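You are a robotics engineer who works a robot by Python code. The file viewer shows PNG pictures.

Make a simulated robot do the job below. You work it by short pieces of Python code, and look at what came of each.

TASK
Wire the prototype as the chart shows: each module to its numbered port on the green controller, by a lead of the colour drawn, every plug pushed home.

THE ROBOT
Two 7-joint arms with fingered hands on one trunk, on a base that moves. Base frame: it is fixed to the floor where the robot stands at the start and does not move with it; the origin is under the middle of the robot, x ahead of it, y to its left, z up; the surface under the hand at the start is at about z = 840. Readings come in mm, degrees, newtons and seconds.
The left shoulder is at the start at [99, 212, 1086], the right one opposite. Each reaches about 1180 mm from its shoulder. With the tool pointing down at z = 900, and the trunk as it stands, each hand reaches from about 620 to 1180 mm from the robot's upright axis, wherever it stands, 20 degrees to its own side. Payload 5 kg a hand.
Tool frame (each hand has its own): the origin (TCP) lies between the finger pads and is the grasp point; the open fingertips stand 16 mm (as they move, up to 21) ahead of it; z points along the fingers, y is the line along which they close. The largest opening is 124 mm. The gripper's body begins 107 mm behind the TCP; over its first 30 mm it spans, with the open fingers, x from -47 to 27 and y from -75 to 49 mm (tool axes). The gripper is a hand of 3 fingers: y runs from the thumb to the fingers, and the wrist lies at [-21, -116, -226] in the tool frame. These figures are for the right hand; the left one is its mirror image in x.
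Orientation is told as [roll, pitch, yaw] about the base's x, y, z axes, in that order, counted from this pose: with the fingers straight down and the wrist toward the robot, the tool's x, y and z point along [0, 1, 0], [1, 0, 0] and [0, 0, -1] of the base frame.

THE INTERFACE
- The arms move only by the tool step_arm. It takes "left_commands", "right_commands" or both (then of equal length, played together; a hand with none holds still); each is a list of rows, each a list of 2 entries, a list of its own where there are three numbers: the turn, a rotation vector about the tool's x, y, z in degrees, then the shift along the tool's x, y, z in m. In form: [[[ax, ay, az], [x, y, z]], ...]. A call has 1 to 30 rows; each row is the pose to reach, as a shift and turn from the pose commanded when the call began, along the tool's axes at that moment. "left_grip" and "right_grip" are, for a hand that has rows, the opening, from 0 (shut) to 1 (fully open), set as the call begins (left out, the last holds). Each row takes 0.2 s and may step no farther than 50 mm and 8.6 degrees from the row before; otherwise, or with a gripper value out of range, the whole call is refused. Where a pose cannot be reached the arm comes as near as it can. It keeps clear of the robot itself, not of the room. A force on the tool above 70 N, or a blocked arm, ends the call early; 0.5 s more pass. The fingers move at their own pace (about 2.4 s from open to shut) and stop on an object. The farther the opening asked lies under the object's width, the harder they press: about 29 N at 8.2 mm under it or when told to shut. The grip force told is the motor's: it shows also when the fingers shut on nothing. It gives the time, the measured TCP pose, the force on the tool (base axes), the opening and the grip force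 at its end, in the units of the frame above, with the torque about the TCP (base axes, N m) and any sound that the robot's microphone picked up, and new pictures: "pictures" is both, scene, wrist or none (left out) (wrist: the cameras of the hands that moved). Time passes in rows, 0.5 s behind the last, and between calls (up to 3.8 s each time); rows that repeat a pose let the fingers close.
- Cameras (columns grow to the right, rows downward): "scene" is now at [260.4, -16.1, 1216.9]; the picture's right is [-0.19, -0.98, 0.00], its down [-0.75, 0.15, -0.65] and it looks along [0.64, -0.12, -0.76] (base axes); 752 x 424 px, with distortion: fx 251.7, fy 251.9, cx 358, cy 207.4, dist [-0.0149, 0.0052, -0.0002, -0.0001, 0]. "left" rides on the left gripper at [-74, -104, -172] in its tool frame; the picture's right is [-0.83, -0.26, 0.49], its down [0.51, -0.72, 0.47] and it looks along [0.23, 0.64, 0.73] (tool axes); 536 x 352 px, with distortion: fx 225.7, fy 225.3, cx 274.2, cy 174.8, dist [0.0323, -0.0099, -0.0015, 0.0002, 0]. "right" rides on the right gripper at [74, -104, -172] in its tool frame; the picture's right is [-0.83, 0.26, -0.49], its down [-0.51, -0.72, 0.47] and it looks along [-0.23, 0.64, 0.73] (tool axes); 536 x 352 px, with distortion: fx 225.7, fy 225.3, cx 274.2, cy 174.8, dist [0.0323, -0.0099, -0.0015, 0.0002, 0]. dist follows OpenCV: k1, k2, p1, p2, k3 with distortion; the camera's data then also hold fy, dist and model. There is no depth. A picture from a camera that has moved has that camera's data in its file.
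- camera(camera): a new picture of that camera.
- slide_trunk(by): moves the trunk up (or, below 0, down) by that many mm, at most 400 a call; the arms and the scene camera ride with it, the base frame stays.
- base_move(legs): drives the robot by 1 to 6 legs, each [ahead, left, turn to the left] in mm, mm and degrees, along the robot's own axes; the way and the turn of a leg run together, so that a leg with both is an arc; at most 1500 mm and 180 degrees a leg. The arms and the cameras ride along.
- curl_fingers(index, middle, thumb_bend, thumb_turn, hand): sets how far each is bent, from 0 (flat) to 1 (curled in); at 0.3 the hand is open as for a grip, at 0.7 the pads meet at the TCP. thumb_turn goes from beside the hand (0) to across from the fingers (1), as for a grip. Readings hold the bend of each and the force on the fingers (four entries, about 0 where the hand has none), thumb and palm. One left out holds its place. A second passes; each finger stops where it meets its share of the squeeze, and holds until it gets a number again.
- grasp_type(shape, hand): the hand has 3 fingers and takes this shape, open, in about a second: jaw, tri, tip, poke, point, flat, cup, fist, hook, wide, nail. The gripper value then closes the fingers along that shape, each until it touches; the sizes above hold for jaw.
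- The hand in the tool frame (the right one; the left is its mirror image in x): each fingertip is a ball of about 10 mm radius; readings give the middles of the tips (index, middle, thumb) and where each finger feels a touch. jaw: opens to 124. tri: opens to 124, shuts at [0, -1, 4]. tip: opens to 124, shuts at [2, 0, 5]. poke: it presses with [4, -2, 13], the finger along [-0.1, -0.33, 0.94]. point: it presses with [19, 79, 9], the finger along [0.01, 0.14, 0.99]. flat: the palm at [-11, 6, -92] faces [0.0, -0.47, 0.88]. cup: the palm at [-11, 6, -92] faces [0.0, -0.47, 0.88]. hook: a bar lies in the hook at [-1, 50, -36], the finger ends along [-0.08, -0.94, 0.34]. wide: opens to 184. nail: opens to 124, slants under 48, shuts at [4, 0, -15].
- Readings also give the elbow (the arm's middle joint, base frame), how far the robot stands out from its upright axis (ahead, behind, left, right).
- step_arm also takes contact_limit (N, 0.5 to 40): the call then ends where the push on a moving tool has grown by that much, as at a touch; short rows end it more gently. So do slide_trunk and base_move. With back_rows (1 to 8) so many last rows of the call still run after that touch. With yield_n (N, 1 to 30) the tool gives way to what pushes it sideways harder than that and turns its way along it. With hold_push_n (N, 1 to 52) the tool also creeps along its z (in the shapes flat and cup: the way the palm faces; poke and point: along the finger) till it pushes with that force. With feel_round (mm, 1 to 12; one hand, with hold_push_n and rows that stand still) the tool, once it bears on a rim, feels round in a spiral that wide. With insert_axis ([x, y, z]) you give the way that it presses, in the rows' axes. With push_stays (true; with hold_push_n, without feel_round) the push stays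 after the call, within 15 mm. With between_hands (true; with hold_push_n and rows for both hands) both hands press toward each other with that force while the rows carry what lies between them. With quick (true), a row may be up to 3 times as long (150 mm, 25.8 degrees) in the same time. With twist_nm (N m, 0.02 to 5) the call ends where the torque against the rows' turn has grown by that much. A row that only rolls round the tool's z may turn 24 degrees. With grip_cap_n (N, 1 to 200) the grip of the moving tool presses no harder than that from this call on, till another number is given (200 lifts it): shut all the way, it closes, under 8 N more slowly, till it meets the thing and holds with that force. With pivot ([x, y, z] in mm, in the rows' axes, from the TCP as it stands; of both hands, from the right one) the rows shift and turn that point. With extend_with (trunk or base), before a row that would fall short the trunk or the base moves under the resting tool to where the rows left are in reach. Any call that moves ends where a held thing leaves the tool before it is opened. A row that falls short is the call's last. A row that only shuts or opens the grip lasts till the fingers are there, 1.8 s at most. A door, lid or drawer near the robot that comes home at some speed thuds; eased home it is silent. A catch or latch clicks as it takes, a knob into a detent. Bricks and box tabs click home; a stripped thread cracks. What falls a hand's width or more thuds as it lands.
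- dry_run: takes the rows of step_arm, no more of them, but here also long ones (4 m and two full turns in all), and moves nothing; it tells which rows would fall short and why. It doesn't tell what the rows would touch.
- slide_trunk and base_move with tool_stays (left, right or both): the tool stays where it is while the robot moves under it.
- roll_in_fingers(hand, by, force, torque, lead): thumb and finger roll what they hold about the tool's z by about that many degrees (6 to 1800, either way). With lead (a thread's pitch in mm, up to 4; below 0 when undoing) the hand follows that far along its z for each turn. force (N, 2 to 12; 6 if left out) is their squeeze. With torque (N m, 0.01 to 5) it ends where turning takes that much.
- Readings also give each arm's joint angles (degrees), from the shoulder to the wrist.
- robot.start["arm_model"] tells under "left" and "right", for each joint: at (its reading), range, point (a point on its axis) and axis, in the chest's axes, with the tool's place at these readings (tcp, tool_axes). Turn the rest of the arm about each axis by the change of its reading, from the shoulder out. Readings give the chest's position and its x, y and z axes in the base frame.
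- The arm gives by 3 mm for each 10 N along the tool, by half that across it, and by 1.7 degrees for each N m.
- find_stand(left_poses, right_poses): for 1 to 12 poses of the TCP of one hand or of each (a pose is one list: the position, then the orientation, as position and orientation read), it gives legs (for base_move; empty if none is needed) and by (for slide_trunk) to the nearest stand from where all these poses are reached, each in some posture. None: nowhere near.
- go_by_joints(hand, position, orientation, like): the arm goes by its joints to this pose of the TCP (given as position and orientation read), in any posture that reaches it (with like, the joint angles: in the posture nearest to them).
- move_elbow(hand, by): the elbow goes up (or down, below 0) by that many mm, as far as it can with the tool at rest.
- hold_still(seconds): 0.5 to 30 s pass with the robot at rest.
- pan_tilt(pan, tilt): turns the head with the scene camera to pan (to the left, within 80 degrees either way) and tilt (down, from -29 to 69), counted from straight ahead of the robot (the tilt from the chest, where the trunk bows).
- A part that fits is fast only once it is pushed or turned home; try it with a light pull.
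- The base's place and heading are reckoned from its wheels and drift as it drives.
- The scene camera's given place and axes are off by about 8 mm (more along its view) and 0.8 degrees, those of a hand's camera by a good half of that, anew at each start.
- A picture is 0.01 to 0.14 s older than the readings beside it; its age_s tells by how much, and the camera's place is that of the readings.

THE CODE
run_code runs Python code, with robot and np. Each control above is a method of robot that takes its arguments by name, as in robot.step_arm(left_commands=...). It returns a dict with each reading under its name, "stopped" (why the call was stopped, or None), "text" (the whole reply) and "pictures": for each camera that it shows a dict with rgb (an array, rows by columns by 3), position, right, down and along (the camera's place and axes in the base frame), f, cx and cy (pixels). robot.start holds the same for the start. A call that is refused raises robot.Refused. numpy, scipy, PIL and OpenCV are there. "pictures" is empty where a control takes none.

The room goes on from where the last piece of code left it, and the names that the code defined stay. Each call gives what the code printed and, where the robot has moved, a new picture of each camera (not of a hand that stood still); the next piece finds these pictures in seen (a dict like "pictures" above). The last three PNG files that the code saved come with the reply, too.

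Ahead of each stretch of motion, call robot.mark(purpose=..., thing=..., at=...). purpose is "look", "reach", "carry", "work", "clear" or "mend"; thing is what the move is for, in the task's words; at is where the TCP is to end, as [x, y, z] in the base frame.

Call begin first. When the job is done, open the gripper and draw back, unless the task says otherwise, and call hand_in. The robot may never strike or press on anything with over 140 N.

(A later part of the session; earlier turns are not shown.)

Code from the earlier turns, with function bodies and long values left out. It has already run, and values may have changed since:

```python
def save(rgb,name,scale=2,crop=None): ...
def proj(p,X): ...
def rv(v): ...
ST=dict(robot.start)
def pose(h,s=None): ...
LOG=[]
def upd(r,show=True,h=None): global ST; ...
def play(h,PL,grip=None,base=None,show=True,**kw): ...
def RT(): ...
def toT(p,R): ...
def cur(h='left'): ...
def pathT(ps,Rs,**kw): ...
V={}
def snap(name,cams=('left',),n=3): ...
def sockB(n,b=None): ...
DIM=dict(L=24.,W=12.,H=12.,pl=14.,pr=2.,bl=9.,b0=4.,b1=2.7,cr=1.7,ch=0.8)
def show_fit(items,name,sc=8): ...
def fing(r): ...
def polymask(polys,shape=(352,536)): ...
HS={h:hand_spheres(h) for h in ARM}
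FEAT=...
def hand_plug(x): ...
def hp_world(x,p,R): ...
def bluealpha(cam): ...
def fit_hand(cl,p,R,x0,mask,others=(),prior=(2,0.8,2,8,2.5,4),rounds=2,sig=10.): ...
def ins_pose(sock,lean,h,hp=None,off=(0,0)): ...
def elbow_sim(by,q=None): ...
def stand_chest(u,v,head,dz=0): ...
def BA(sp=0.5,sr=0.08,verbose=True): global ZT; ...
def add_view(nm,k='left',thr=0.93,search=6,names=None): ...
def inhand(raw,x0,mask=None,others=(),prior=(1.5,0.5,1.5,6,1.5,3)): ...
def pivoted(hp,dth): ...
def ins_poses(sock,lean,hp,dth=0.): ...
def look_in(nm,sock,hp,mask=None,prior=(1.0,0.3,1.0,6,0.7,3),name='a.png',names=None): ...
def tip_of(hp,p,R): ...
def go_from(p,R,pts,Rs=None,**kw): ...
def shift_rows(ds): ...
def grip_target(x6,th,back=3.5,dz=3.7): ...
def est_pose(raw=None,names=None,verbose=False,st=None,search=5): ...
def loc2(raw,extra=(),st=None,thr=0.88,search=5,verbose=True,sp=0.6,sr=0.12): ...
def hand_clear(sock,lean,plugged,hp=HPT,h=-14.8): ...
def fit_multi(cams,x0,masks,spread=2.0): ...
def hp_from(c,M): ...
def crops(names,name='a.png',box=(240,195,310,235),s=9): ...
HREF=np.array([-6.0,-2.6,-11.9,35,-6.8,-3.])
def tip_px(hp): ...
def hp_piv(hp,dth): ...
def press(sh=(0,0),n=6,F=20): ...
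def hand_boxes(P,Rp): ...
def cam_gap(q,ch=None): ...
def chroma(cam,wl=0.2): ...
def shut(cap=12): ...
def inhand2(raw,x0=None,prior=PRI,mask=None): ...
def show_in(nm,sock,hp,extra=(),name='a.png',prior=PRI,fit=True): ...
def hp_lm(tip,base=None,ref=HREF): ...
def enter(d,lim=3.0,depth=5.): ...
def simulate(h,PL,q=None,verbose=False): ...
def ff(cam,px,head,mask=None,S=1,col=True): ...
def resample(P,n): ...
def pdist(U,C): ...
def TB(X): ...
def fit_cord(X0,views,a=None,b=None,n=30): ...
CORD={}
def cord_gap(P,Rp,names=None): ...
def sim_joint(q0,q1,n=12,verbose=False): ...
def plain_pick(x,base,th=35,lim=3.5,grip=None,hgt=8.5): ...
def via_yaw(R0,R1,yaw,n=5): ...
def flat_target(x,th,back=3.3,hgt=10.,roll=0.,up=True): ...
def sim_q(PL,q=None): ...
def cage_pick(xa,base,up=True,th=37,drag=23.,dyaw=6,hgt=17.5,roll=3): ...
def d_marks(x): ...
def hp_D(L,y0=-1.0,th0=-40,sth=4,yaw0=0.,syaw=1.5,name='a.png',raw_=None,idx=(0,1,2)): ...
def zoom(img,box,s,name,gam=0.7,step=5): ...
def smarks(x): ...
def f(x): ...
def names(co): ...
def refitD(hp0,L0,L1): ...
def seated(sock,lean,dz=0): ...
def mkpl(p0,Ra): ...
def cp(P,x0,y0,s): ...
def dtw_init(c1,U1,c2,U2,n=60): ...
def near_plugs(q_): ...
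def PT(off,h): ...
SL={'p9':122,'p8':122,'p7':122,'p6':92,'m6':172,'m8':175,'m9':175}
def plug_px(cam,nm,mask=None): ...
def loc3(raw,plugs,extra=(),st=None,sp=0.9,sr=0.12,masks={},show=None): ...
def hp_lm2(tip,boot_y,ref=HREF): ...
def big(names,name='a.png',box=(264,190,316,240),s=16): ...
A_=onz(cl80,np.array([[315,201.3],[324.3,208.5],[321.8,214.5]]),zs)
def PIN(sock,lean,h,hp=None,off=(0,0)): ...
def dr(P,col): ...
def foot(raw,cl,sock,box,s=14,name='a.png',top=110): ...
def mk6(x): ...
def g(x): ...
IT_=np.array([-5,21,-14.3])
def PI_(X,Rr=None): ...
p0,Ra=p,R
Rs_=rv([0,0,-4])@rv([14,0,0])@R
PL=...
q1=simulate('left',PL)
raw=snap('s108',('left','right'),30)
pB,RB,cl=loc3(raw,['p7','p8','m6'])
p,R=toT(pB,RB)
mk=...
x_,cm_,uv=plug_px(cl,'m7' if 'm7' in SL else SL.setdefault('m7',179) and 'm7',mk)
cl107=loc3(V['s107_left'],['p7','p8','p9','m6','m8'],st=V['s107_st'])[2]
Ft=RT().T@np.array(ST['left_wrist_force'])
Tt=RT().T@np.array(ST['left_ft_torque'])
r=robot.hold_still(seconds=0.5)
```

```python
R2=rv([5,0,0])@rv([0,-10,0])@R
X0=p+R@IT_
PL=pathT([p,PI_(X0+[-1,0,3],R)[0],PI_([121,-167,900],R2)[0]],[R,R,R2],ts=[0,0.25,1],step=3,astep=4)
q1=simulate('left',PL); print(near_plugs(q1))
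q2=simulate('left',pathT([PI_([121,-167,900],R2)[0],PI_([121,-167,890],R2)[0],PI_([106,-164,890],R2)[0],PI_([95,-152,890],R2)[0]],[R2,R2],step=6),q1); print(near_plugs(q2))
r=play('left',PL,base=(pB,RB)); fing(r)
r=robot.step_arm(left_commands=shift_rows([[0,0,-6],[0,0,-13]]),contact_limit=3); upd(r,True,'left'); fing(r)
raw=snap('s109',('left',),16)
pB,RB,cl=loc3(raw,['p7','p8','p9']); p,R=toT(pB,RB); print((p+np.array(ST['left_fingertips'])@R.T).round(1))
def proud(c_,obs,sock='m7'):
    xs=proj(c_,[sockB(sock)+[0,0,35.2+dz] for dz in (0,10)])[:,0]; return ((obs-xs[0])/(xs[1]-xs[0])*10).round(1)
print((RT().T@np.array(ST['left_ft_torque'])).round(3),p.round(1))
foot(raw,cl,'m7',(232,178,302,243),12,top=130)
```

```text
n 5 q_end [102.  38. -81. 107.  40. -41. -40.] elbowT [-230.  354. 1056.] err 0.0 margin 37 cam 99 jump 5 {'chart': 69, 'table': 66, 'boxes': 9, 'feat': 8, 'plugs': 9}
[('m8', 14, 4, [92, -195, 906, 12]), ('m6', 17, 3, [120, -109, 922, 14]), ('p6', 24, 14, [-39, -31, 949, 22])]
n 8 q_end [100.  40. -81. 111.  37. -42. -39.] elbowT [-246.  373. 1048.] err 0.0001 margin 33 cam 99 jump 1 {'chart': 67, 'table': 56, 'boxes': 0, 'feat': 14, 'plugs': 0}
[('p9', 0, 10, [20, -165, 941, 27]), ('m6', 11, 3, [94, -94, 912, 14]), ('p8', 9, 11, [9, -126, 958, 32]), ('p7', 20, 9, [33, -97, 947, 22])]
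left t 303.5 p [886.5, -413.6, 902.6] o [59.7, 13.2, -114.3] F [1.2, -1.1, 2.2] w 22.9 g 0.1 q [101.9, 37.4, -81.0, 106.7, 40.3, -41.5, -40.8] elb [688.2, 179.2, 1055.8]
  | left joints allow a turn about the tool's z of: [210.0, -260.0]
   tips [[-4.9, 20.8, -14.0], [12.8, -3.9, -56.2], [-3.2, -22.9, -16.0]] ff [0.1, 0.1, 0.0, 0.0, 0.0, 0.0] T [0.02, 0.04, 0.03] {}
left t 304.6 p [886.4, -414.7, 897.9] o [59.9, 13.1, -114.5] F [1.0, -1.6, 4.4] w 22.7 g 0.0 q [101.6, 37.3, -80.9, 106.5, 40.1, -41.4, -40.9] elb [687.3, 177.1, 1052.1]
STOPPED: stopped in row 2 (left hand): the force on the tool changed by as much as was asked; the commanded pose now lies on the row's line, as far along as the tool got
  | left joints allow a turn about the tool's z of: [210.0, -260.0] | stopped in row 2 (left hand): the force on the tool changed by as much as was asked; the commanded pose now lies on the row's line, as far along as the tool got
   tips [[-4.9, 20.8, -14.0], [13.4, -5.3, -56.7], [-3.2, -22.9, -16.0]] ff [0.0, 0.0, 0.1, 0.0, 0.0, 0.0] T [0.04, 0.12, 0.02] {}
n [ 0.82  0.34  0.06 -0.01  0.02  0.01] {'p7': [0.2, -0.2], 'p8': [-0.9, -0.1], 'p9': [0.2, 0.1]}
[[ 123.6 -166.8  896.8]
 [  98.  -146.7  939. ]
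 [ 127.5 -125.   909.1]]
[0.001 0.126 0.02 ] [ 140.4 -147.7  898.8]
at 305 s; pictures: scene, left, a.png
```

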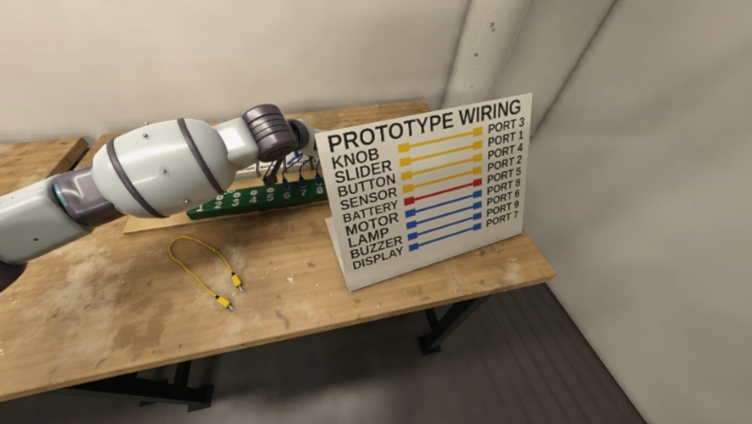

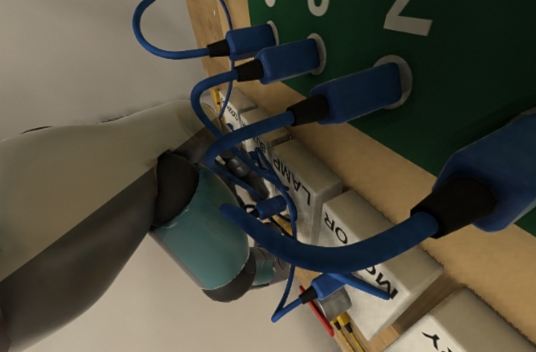

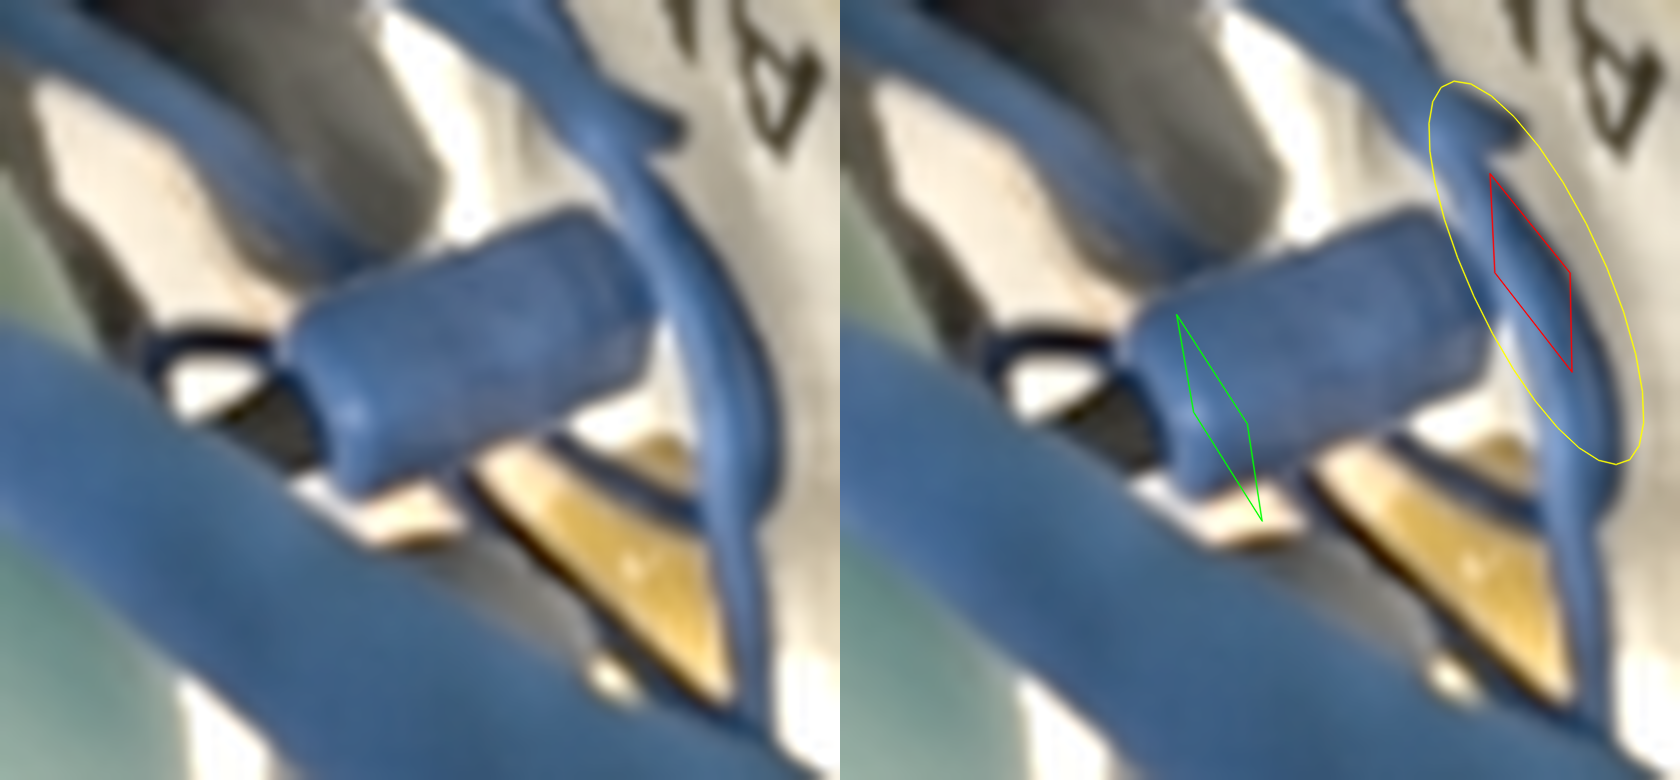

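```python
r=robot.step_arm(left_commands=shift_rows([[-2,-0.5,4],[-5.5,-1,5],[-7,-1,1],[-7,-1,-4]])); upd(r,True,'left'); fing(r)
r=robot.step_arm(left_commands=shift_rows([[0,0,-4],[0,0,-8]]),contact_limit=3.5); upd(r,True,'left'); fing(r)
raw=snap('s110',('left',),16)
pB,RB,cl=loc3(raw,['p7','p8','p9']); p,R=toT(pB,RB); print((p+np.array(ST['left_fingertips'])@R.T).round(1))
print((RT().T@np.array(ST['left_ft_torque'])).round(3),p.round(1))
foot(raw,cl,'m7',(228,178,298,243),12,top=130)
```

```text
left t 306.4 p [881.2, -411.7, 894.5] o [60.0, 13.0, -114.3] F [-0.9, -0.2, 1.8] w 22.6 g 0.1 q [100.7, 37.6, -80.7, 107.4, 38.7, -41.7, -40.1] elb [683.6, 177.3, 1044.4]
  | left joints allow a turn about the tool's z of: [210.0, -260.0]
   tips [[-4.9, 20.8, -14.0], [13.1, -4.9, -55.9], [-3.2, -22.9, -16.0]] ff [0.0, 0.0, 0.0, 0.0, 0.0, 0.0] T [-0.05, 0.02, 0.03] {}
left t 307.5 p [878.9, -411.4, 892.2] o [60.0, 12.9, -114.3] F [0.4, -0.6, 2.8] w 22.6 g 0.1 q [100.5, 37.6, -80.6, 107.4, 38.7, -41.6, -40.1] elb [685.8, 179.8, 1046.0]
STOPPED: stopped in row 2 (left hand): the force on the tool changed by as much as was asked; the commanded pose now lies on the row's line, as far along as the tool got
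  | left joints allow a turn about the tool's z of: [210.0, -260.0] | stopped in row 2 (left hand): the force on the tool changed by as much as was asked; the commanded pose now lies on the row's line, as far along as the tool got
   tips [[-5.9, 20.6, -15.4], [13.1, -4.9, -55.9], [-3.2, -22.9, -16.0]] ff [0.1, 0.0, 0.0, 0.0, 0.1, 0.0] T [-0.06, 0.1, 0.06] {}
n [ 0.56  1.08  0.72 -0.04  0.03  0.02] {'p7': [0.8, -0.4], 'p8': [-0.6, 0.1], 'p9': [-0.2, -0.2]}
[[ 114.2 -166.2  890.2]
 [  90.8 -146.7  931.7]
 [ 119.8 -124.7  902.4]]
[-0.088  0.077  0.06 ] [ 132.7 -147.5  892.2]
at 307 s; pictures: scene, left, a.png
```

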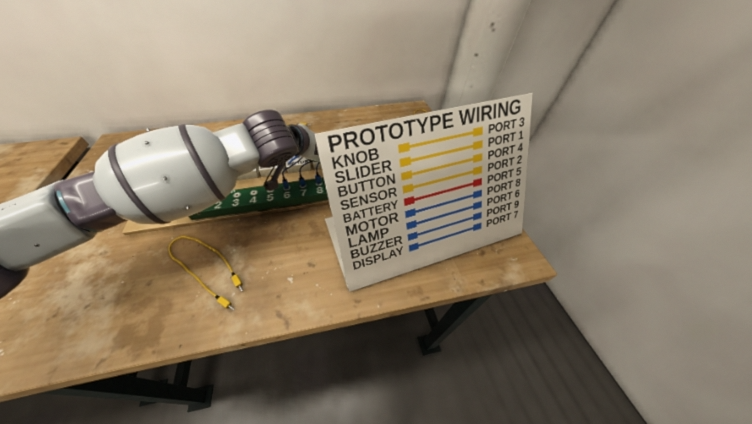

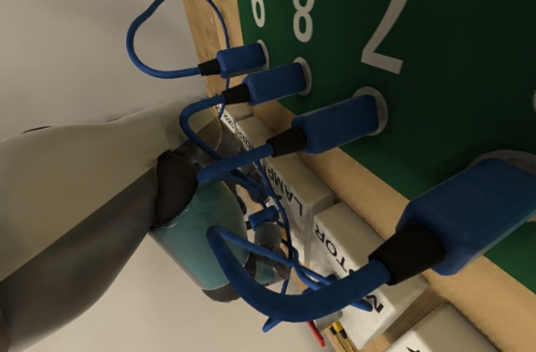

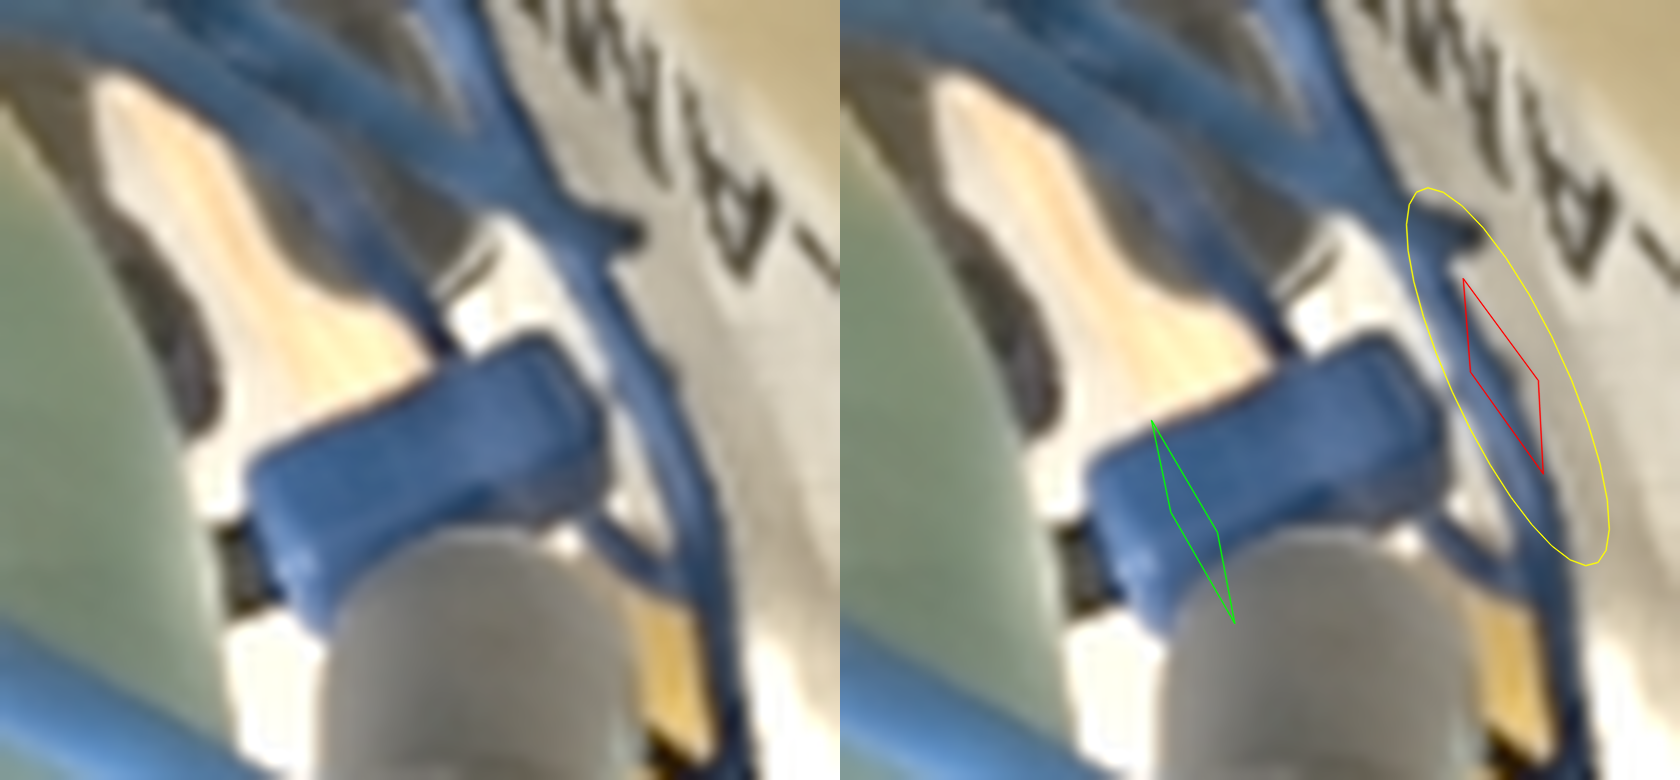

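```python
seenb={}
for l in LOG:
    if l.get('left_shape')=='nail' and 'left_bend' in l: seenb[tuple(l['left_bend'])]=(l['left_gripper_width'],l['left_fingertips'])
for k in sorted(seenb,key=lambda k:seenb[k][0]): print(k,seenb[k])
print(FEAT)
```

```text
(0.74, 1.0, 0.5, 1.0) (2.6, [[-5.9, 9.5, -13.0], [12.6, -3.1, -71.6], [-2.4, -17.0, -16.3]])
(0.75, 1.0, 0.5, 1.0) (3.4, [[-6.9, 9.9, -12.9], [12.6, -3.1, -71.6], [-1.7, -16.0, -16.9]])
(0.75, 0.97, 0.5, 1.0) (4.1, [[-6.0, 9.7, -13.8], [13.5, -4.8, -63.9], [-3.8, -17.0, -17.1]])
(0.74, 0.97, 0.5, 1.0) (5.6, [[-6.9, 11.5, -14.3], [13.4, -4.3, -65.4], [-3.8, -15.0, -16.6]])
(0.74, 0.93, 0.5, 1.0) (5.6, [[-5.9, 10.7, -12.8], [12.9, -4.4, -57.0], [-1.9, -20.3, -15.1]])
(0.75, 0.96, 0.5, 1.0) (6.2, [[-7.5, 11.3, -13.8], [12.2, -5.1, -63.2], [-2.9, -16.0, -17.2]])
(0.74, 0.99, 0.5, 1.0) (6.6, [[-5.9, 12.7, -13.8], [12.4, -5.4, -68.6], [-4.6, -14.5, -17.4]])
(0.74, 0.98, 0.5, 1.0) (7.0, [[-5.7, 11.7, -13.3], [11.8, -4.3, -67.5], [-3.5, -15.0, -16.4]])
(0.74, 0.94, 0.5, 1.0) (9.0, [[-5.7, 13.4, -15.4], [12.9, -4.5, -58.2], [-3.1, -15.1, -16.5]])
(0.73, 0.93, 0.5, 1.0) (17.0, [[-5.3, 18.6, -15.0], [12.9, -4.4, -57.0], [-1.9, -20.3, -15.1]])
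(0.73, 0.95, 0.5, 1.0) (18.5, [[-5.1, 19.2, -15.4], [13.4, -4.4, -59.9], [-3.9, -18.7, -17.1]])
(0.72, 0.94, 0.5, 1.0) (22.1, [[-5.6, 21.6, -15.4], [12.2, -4.5, -58.3], [-3.1, -21.6, -15.8]])
(0.72, 0.93, 0.5, 1.0) (22.6, [[-5.9, 20.6, -15.4], [13.1, -4.9, -55.9], [-3.2, -22.9, -16.0]])
(0.73, 0.94, 0.5, 1.0) (22.7, [[-4.4, 18.7, -14.8], [13.6, -4.2, -58.5], [-2.8, -22.4, -17.1]])
(0.74, 0.95, 0.5, 1.0) (26.5, [[-6.7, 16.7, -17.7], [13.9, -3.4, -61.0], [-2.3, -17.4, -19.8]])
(0.6, 0.93, 0.43, 1.0) (51.1, [[-1.2, 36.0, -11.6], [12.8, -4.0, -58.0], [-2.4, -35.9, -13.0]])
(0.31, 0.93, 0.3, 0.97) (112.9, [[0.1, 71.2, 3.4], [12.6, -4.9, -56.9], [0.3, -70.7, 2.7]])
{1: ([148, -10, 0], [168, 10, 18]), 2: ([150, -22, 0], [166, 22, 14]), 3: ([147, -11, 0], [169, 11, 9]), 4: ([149, -21, 0], [167, 21, 14]), 5: ([146, -25, 0], [170, 25, 17]), 6: ([146, -20, 0], [170, 20, 36]), 7: ([147, -11, 0], [169, 11, 24]), 8: ([147, -11, 0], [169, 11, 13]), 9: ([148, -26, 0], [168, 26, 10])}
at 307 s; pictures: none, as the robot has not moved
```

```python
import inspect
raw=snap('t0',('left','right','scene'))
save(V['t0_left']['rgb'],'a.png',2)
save(V['t0_scene']['rgb'],'b.png',2)
save(V['t0_right']['rgb'],'c.png',2)
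print({k:v for k,v in ST.items() if k.startswith('left')})
print(cur(), IT_, HREF, FEAT)
```

```text
{'left_position': [878.9, -411.4, 892.2], 'left_orientation': [60.0, 12.9, -114.3], 'left_wrist_force': [0.4, -0.6, 2.8], 'left_ft_torque': [-0.06, 0.1, 0.06], 'left_gripper_width': 22.6, 'left_finger_force': 0.1, 'left_shape': 'nail', 'left_bend': [0.72, 0.93, 0.5, 1.0], 'left_finger forces': [0.1, 0.0, 0.0, 0.0, 0.1, 0.0], 'left_fingertips': [[-5.9, 20.6, -15.4], [13.1, -4.9, -55.9], [-3.2, -22.9, -16.0]], 'left_joint angles': [100.5, 37.6, -80.6, 107.4, 38.7, -41.6, -40.1], 'left_elbow': [685.8, 179.8, 1046.0], "left joints allow a turn about the tool's z of": [210.0, -260.0], 'left_touch': [[-4.5, 3.0, -13.9], None, [-1.4, -8.9, -13.5]], 'left_mean force': [-0.01, -0.48, 4.52]}
(array([ 130.87133615, -148.06993264,  892.2       ]), array([[ 0.47472737, -0.11101473,  0.87310346],
       [-0.24902688, -0.96841887,  0.01226786],
       [ 0.84416796, -0.22325012, -0.4873806 ]])) [ -5.   21.  -14.3] [ -6.   -2.6 -11.9  35.   -6.8  -3. ] {1: ([148, -10, 0], [168, 10, 18]), 2: ([150, -22, 0], [166, 22, 14]), 3: ([147, -11, 0], [169, 11, 9]), 4: ([149, -21, 0], [167, 21, 14]), 5: ([146, -25, 0], [170, 25, 17]), 6: ([146, -20, 0], [170, 20, 36]), 7: ([147, -11, 0], [169, 11, 24]), 8: ([147, -11, 0], [169, 11, 13]), 9: ([148, -26, 0], [168, 26, 10])}
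at 307 s; pictures: a.png, b.png, c.png
```

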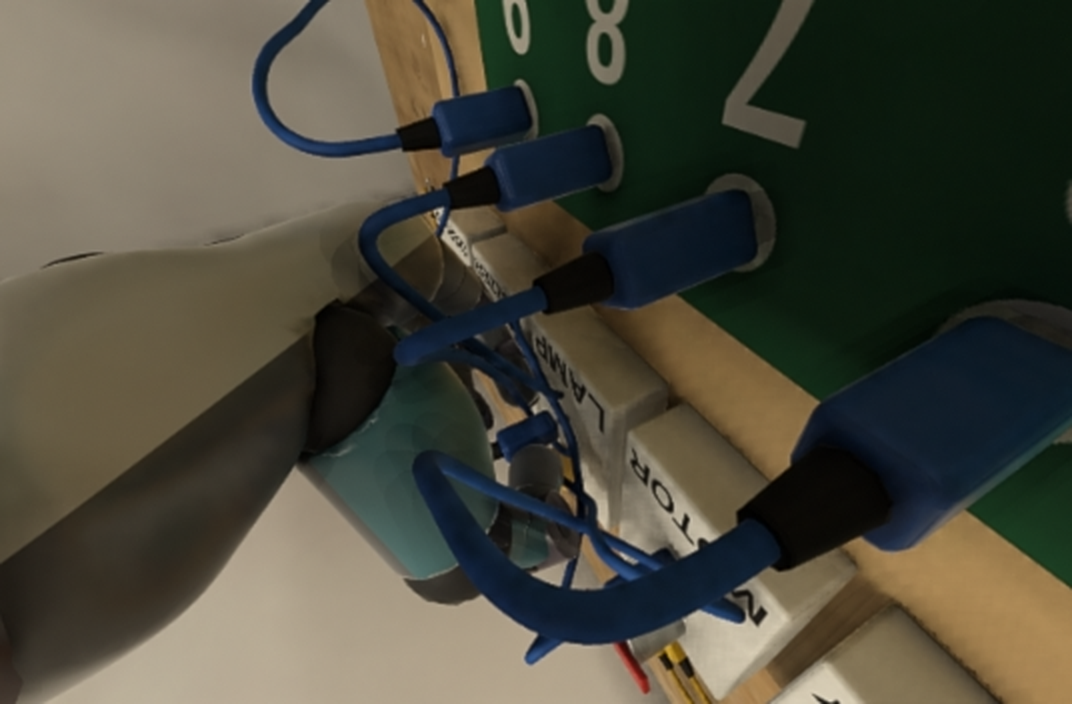

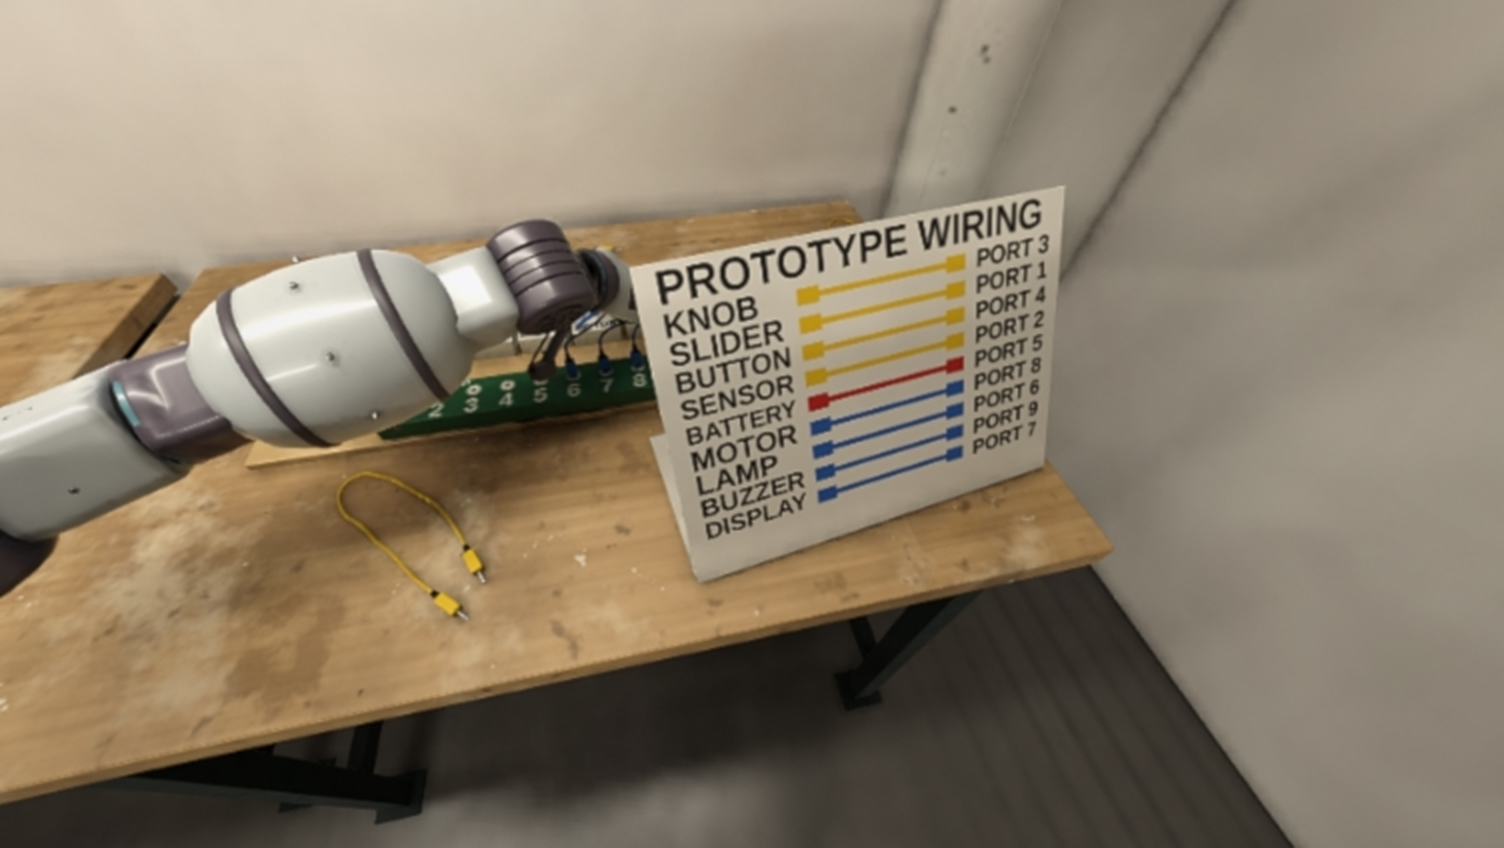

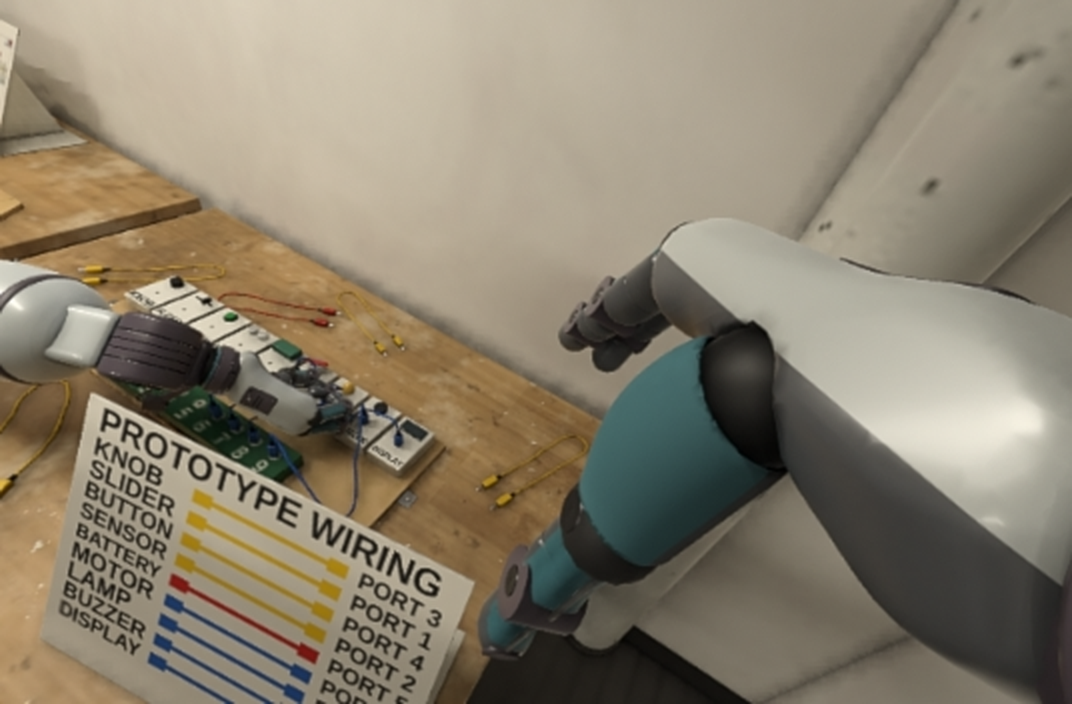

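```python
big(['s106','s107'],'a.png',box=(240,175,330,255),s=8)
big(['s108','s109'],'b.png',box=(240,175,330,255),s=8)
big(['s110','t0'],'c.png',box=(240,175,330,255),s=8)
for n_ in ['s104','s105','s106','s107','s108','s109','s110']:
    if n_+'_st' in V:
        s_=V[n_+'_st']; pp,RR=toT(*pose('left',s_)); print(n_,pp.round(1),RR[:,2].round(2),RR[:,1].round(2),s_['left_gripper_width'])
```

```text
s104 [ 130.1 -150.2  905.6] [ 0.78 -0.13 -0.62] [-0.07 -0.99  0.12] 2.6
s105 [ 129.6 -149.6  898.4] [ 0.78 -0.13 -0.62] [-0.07 -0.99  0.12] 2.6
s106 [ 130.1 -149.   894.3] [ 0.78 -0.13 -0.62] [-0.07 -0.99  0.12] 23.3
s107 [ 100.6 -143.   964.8] [ 0.78 -0.13 -0.62] [-0.07 -0.99  0.12] 23.8
s108 [ 141.8 -148.2  895.7] [ 0.78 -0.03 -0.63] [-0.13 -0.98 -0.12] 22.9
s109 [ 139.  -148.9  897.9] [ 0.87  0.01 -0.49] [-0.11 -0.97 -0.23] 22.7
s110 [ 130.9 -148.1  892.2] [ 0.87  0.01 -0.49] [-0.11 -0.97 -0.22] 22.6
at 307 s; pictures: a.png, b.png, c.png
```

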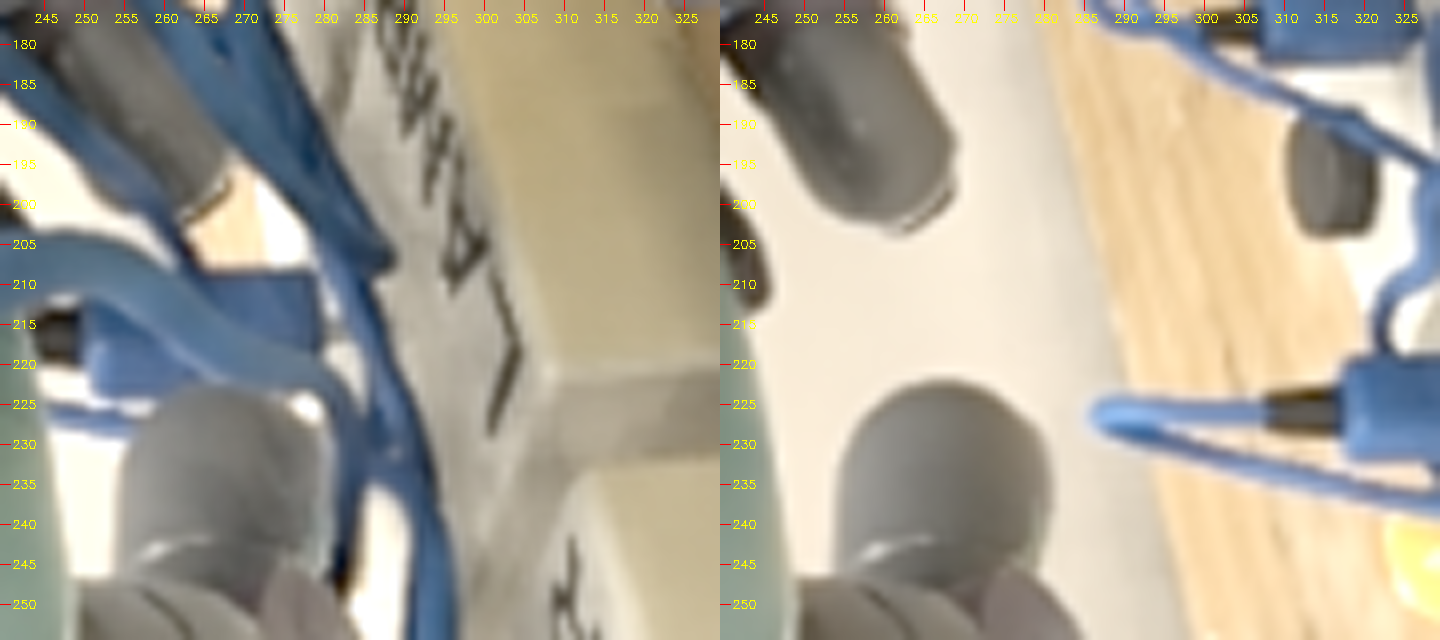

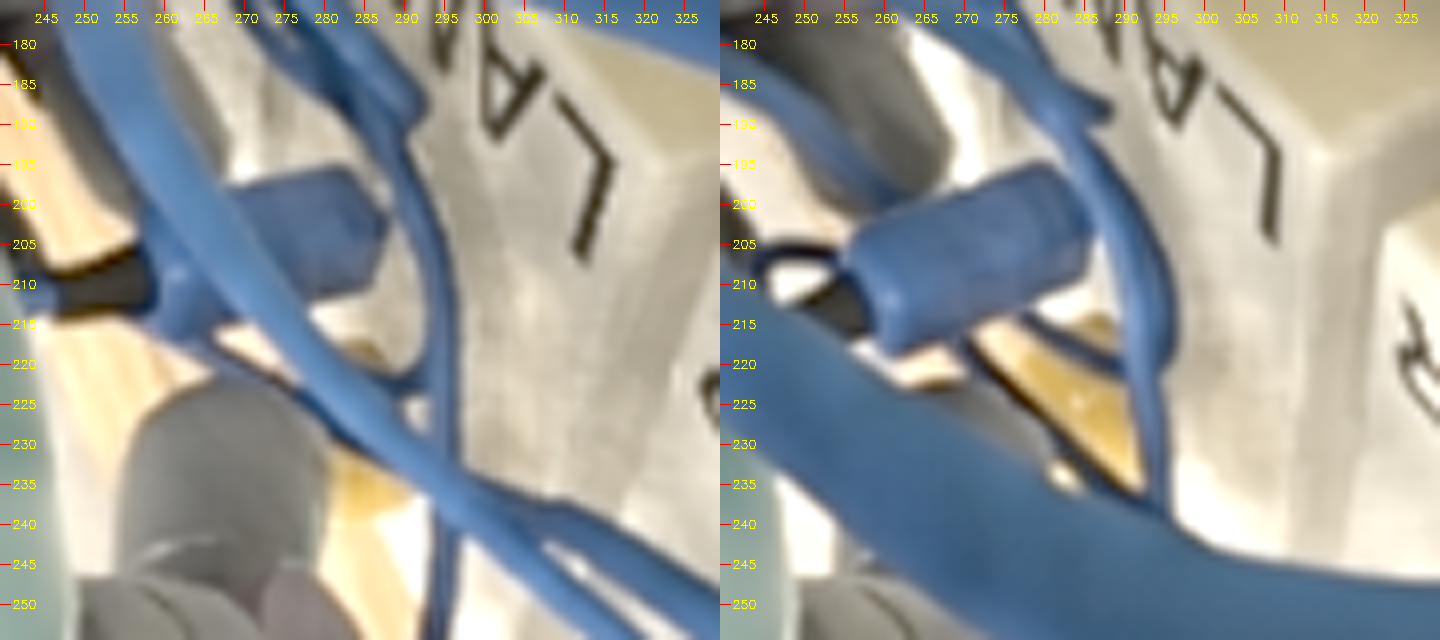

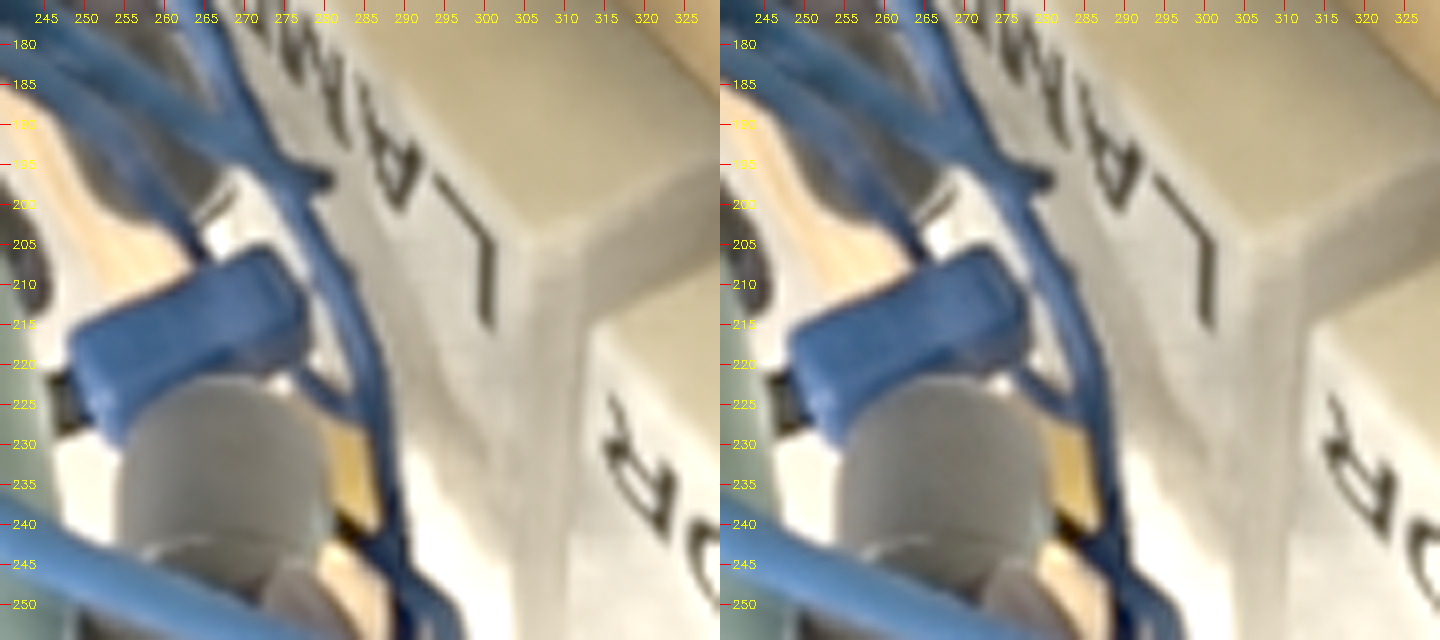

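```python
zoom(V['s107_left'],(270,100,470,300),5,'a.png',gam=0.6,step=10)
zoom(V['s108_left'],(200,100,400,300),5,'b.png',gam=0.6,step=10)
print([k for k in V if k.endswith('_right')][-6:])
k=[k for k in V if k.endswith('_right')]
zoom(V['s107_right'] if 's107_right' in V else V[k[-2]],(110,160,230,250),10,'c.png',gam=0.7,step=10)
print(CORD.keys()); print(HS['left'].round(0))
```

```text
['s102_right', 's103_right', 's104_right', 's107_right', 's108_right', 't0_right']
dict_keys(['B1', 'B4', 'B2'])
[[  -5.   13.  -14.   10.]
 [  -3.  -15.  -17.   10.]
 [  -6.   34.  -21.   11.]
 [  -2.  -40.  -25.   14.]
 [  -7.   50.  -43.   12.]
 [  -1.  -50.  -65.   17.]
 [  13.   30.  -45.   12.]
 [  13.   -2.  -48.   12.]
 [  -8.   45.  -75.   14.]
 [   0.  -38.  -95.   22.]
 [   5.   30. -105.   27.]
 [   5.  -10. -122.   32.]
 [  12.  -50. -145.   36.]
 [  21.  -80. -180.   42.]
 [ -74. -104. -176.   22.]
 [ -45.  -92. -178.   14.]
 [ -15.  -82. -175.   22.]]
at 307 s; pictures: a.png, b.png, c.png
```

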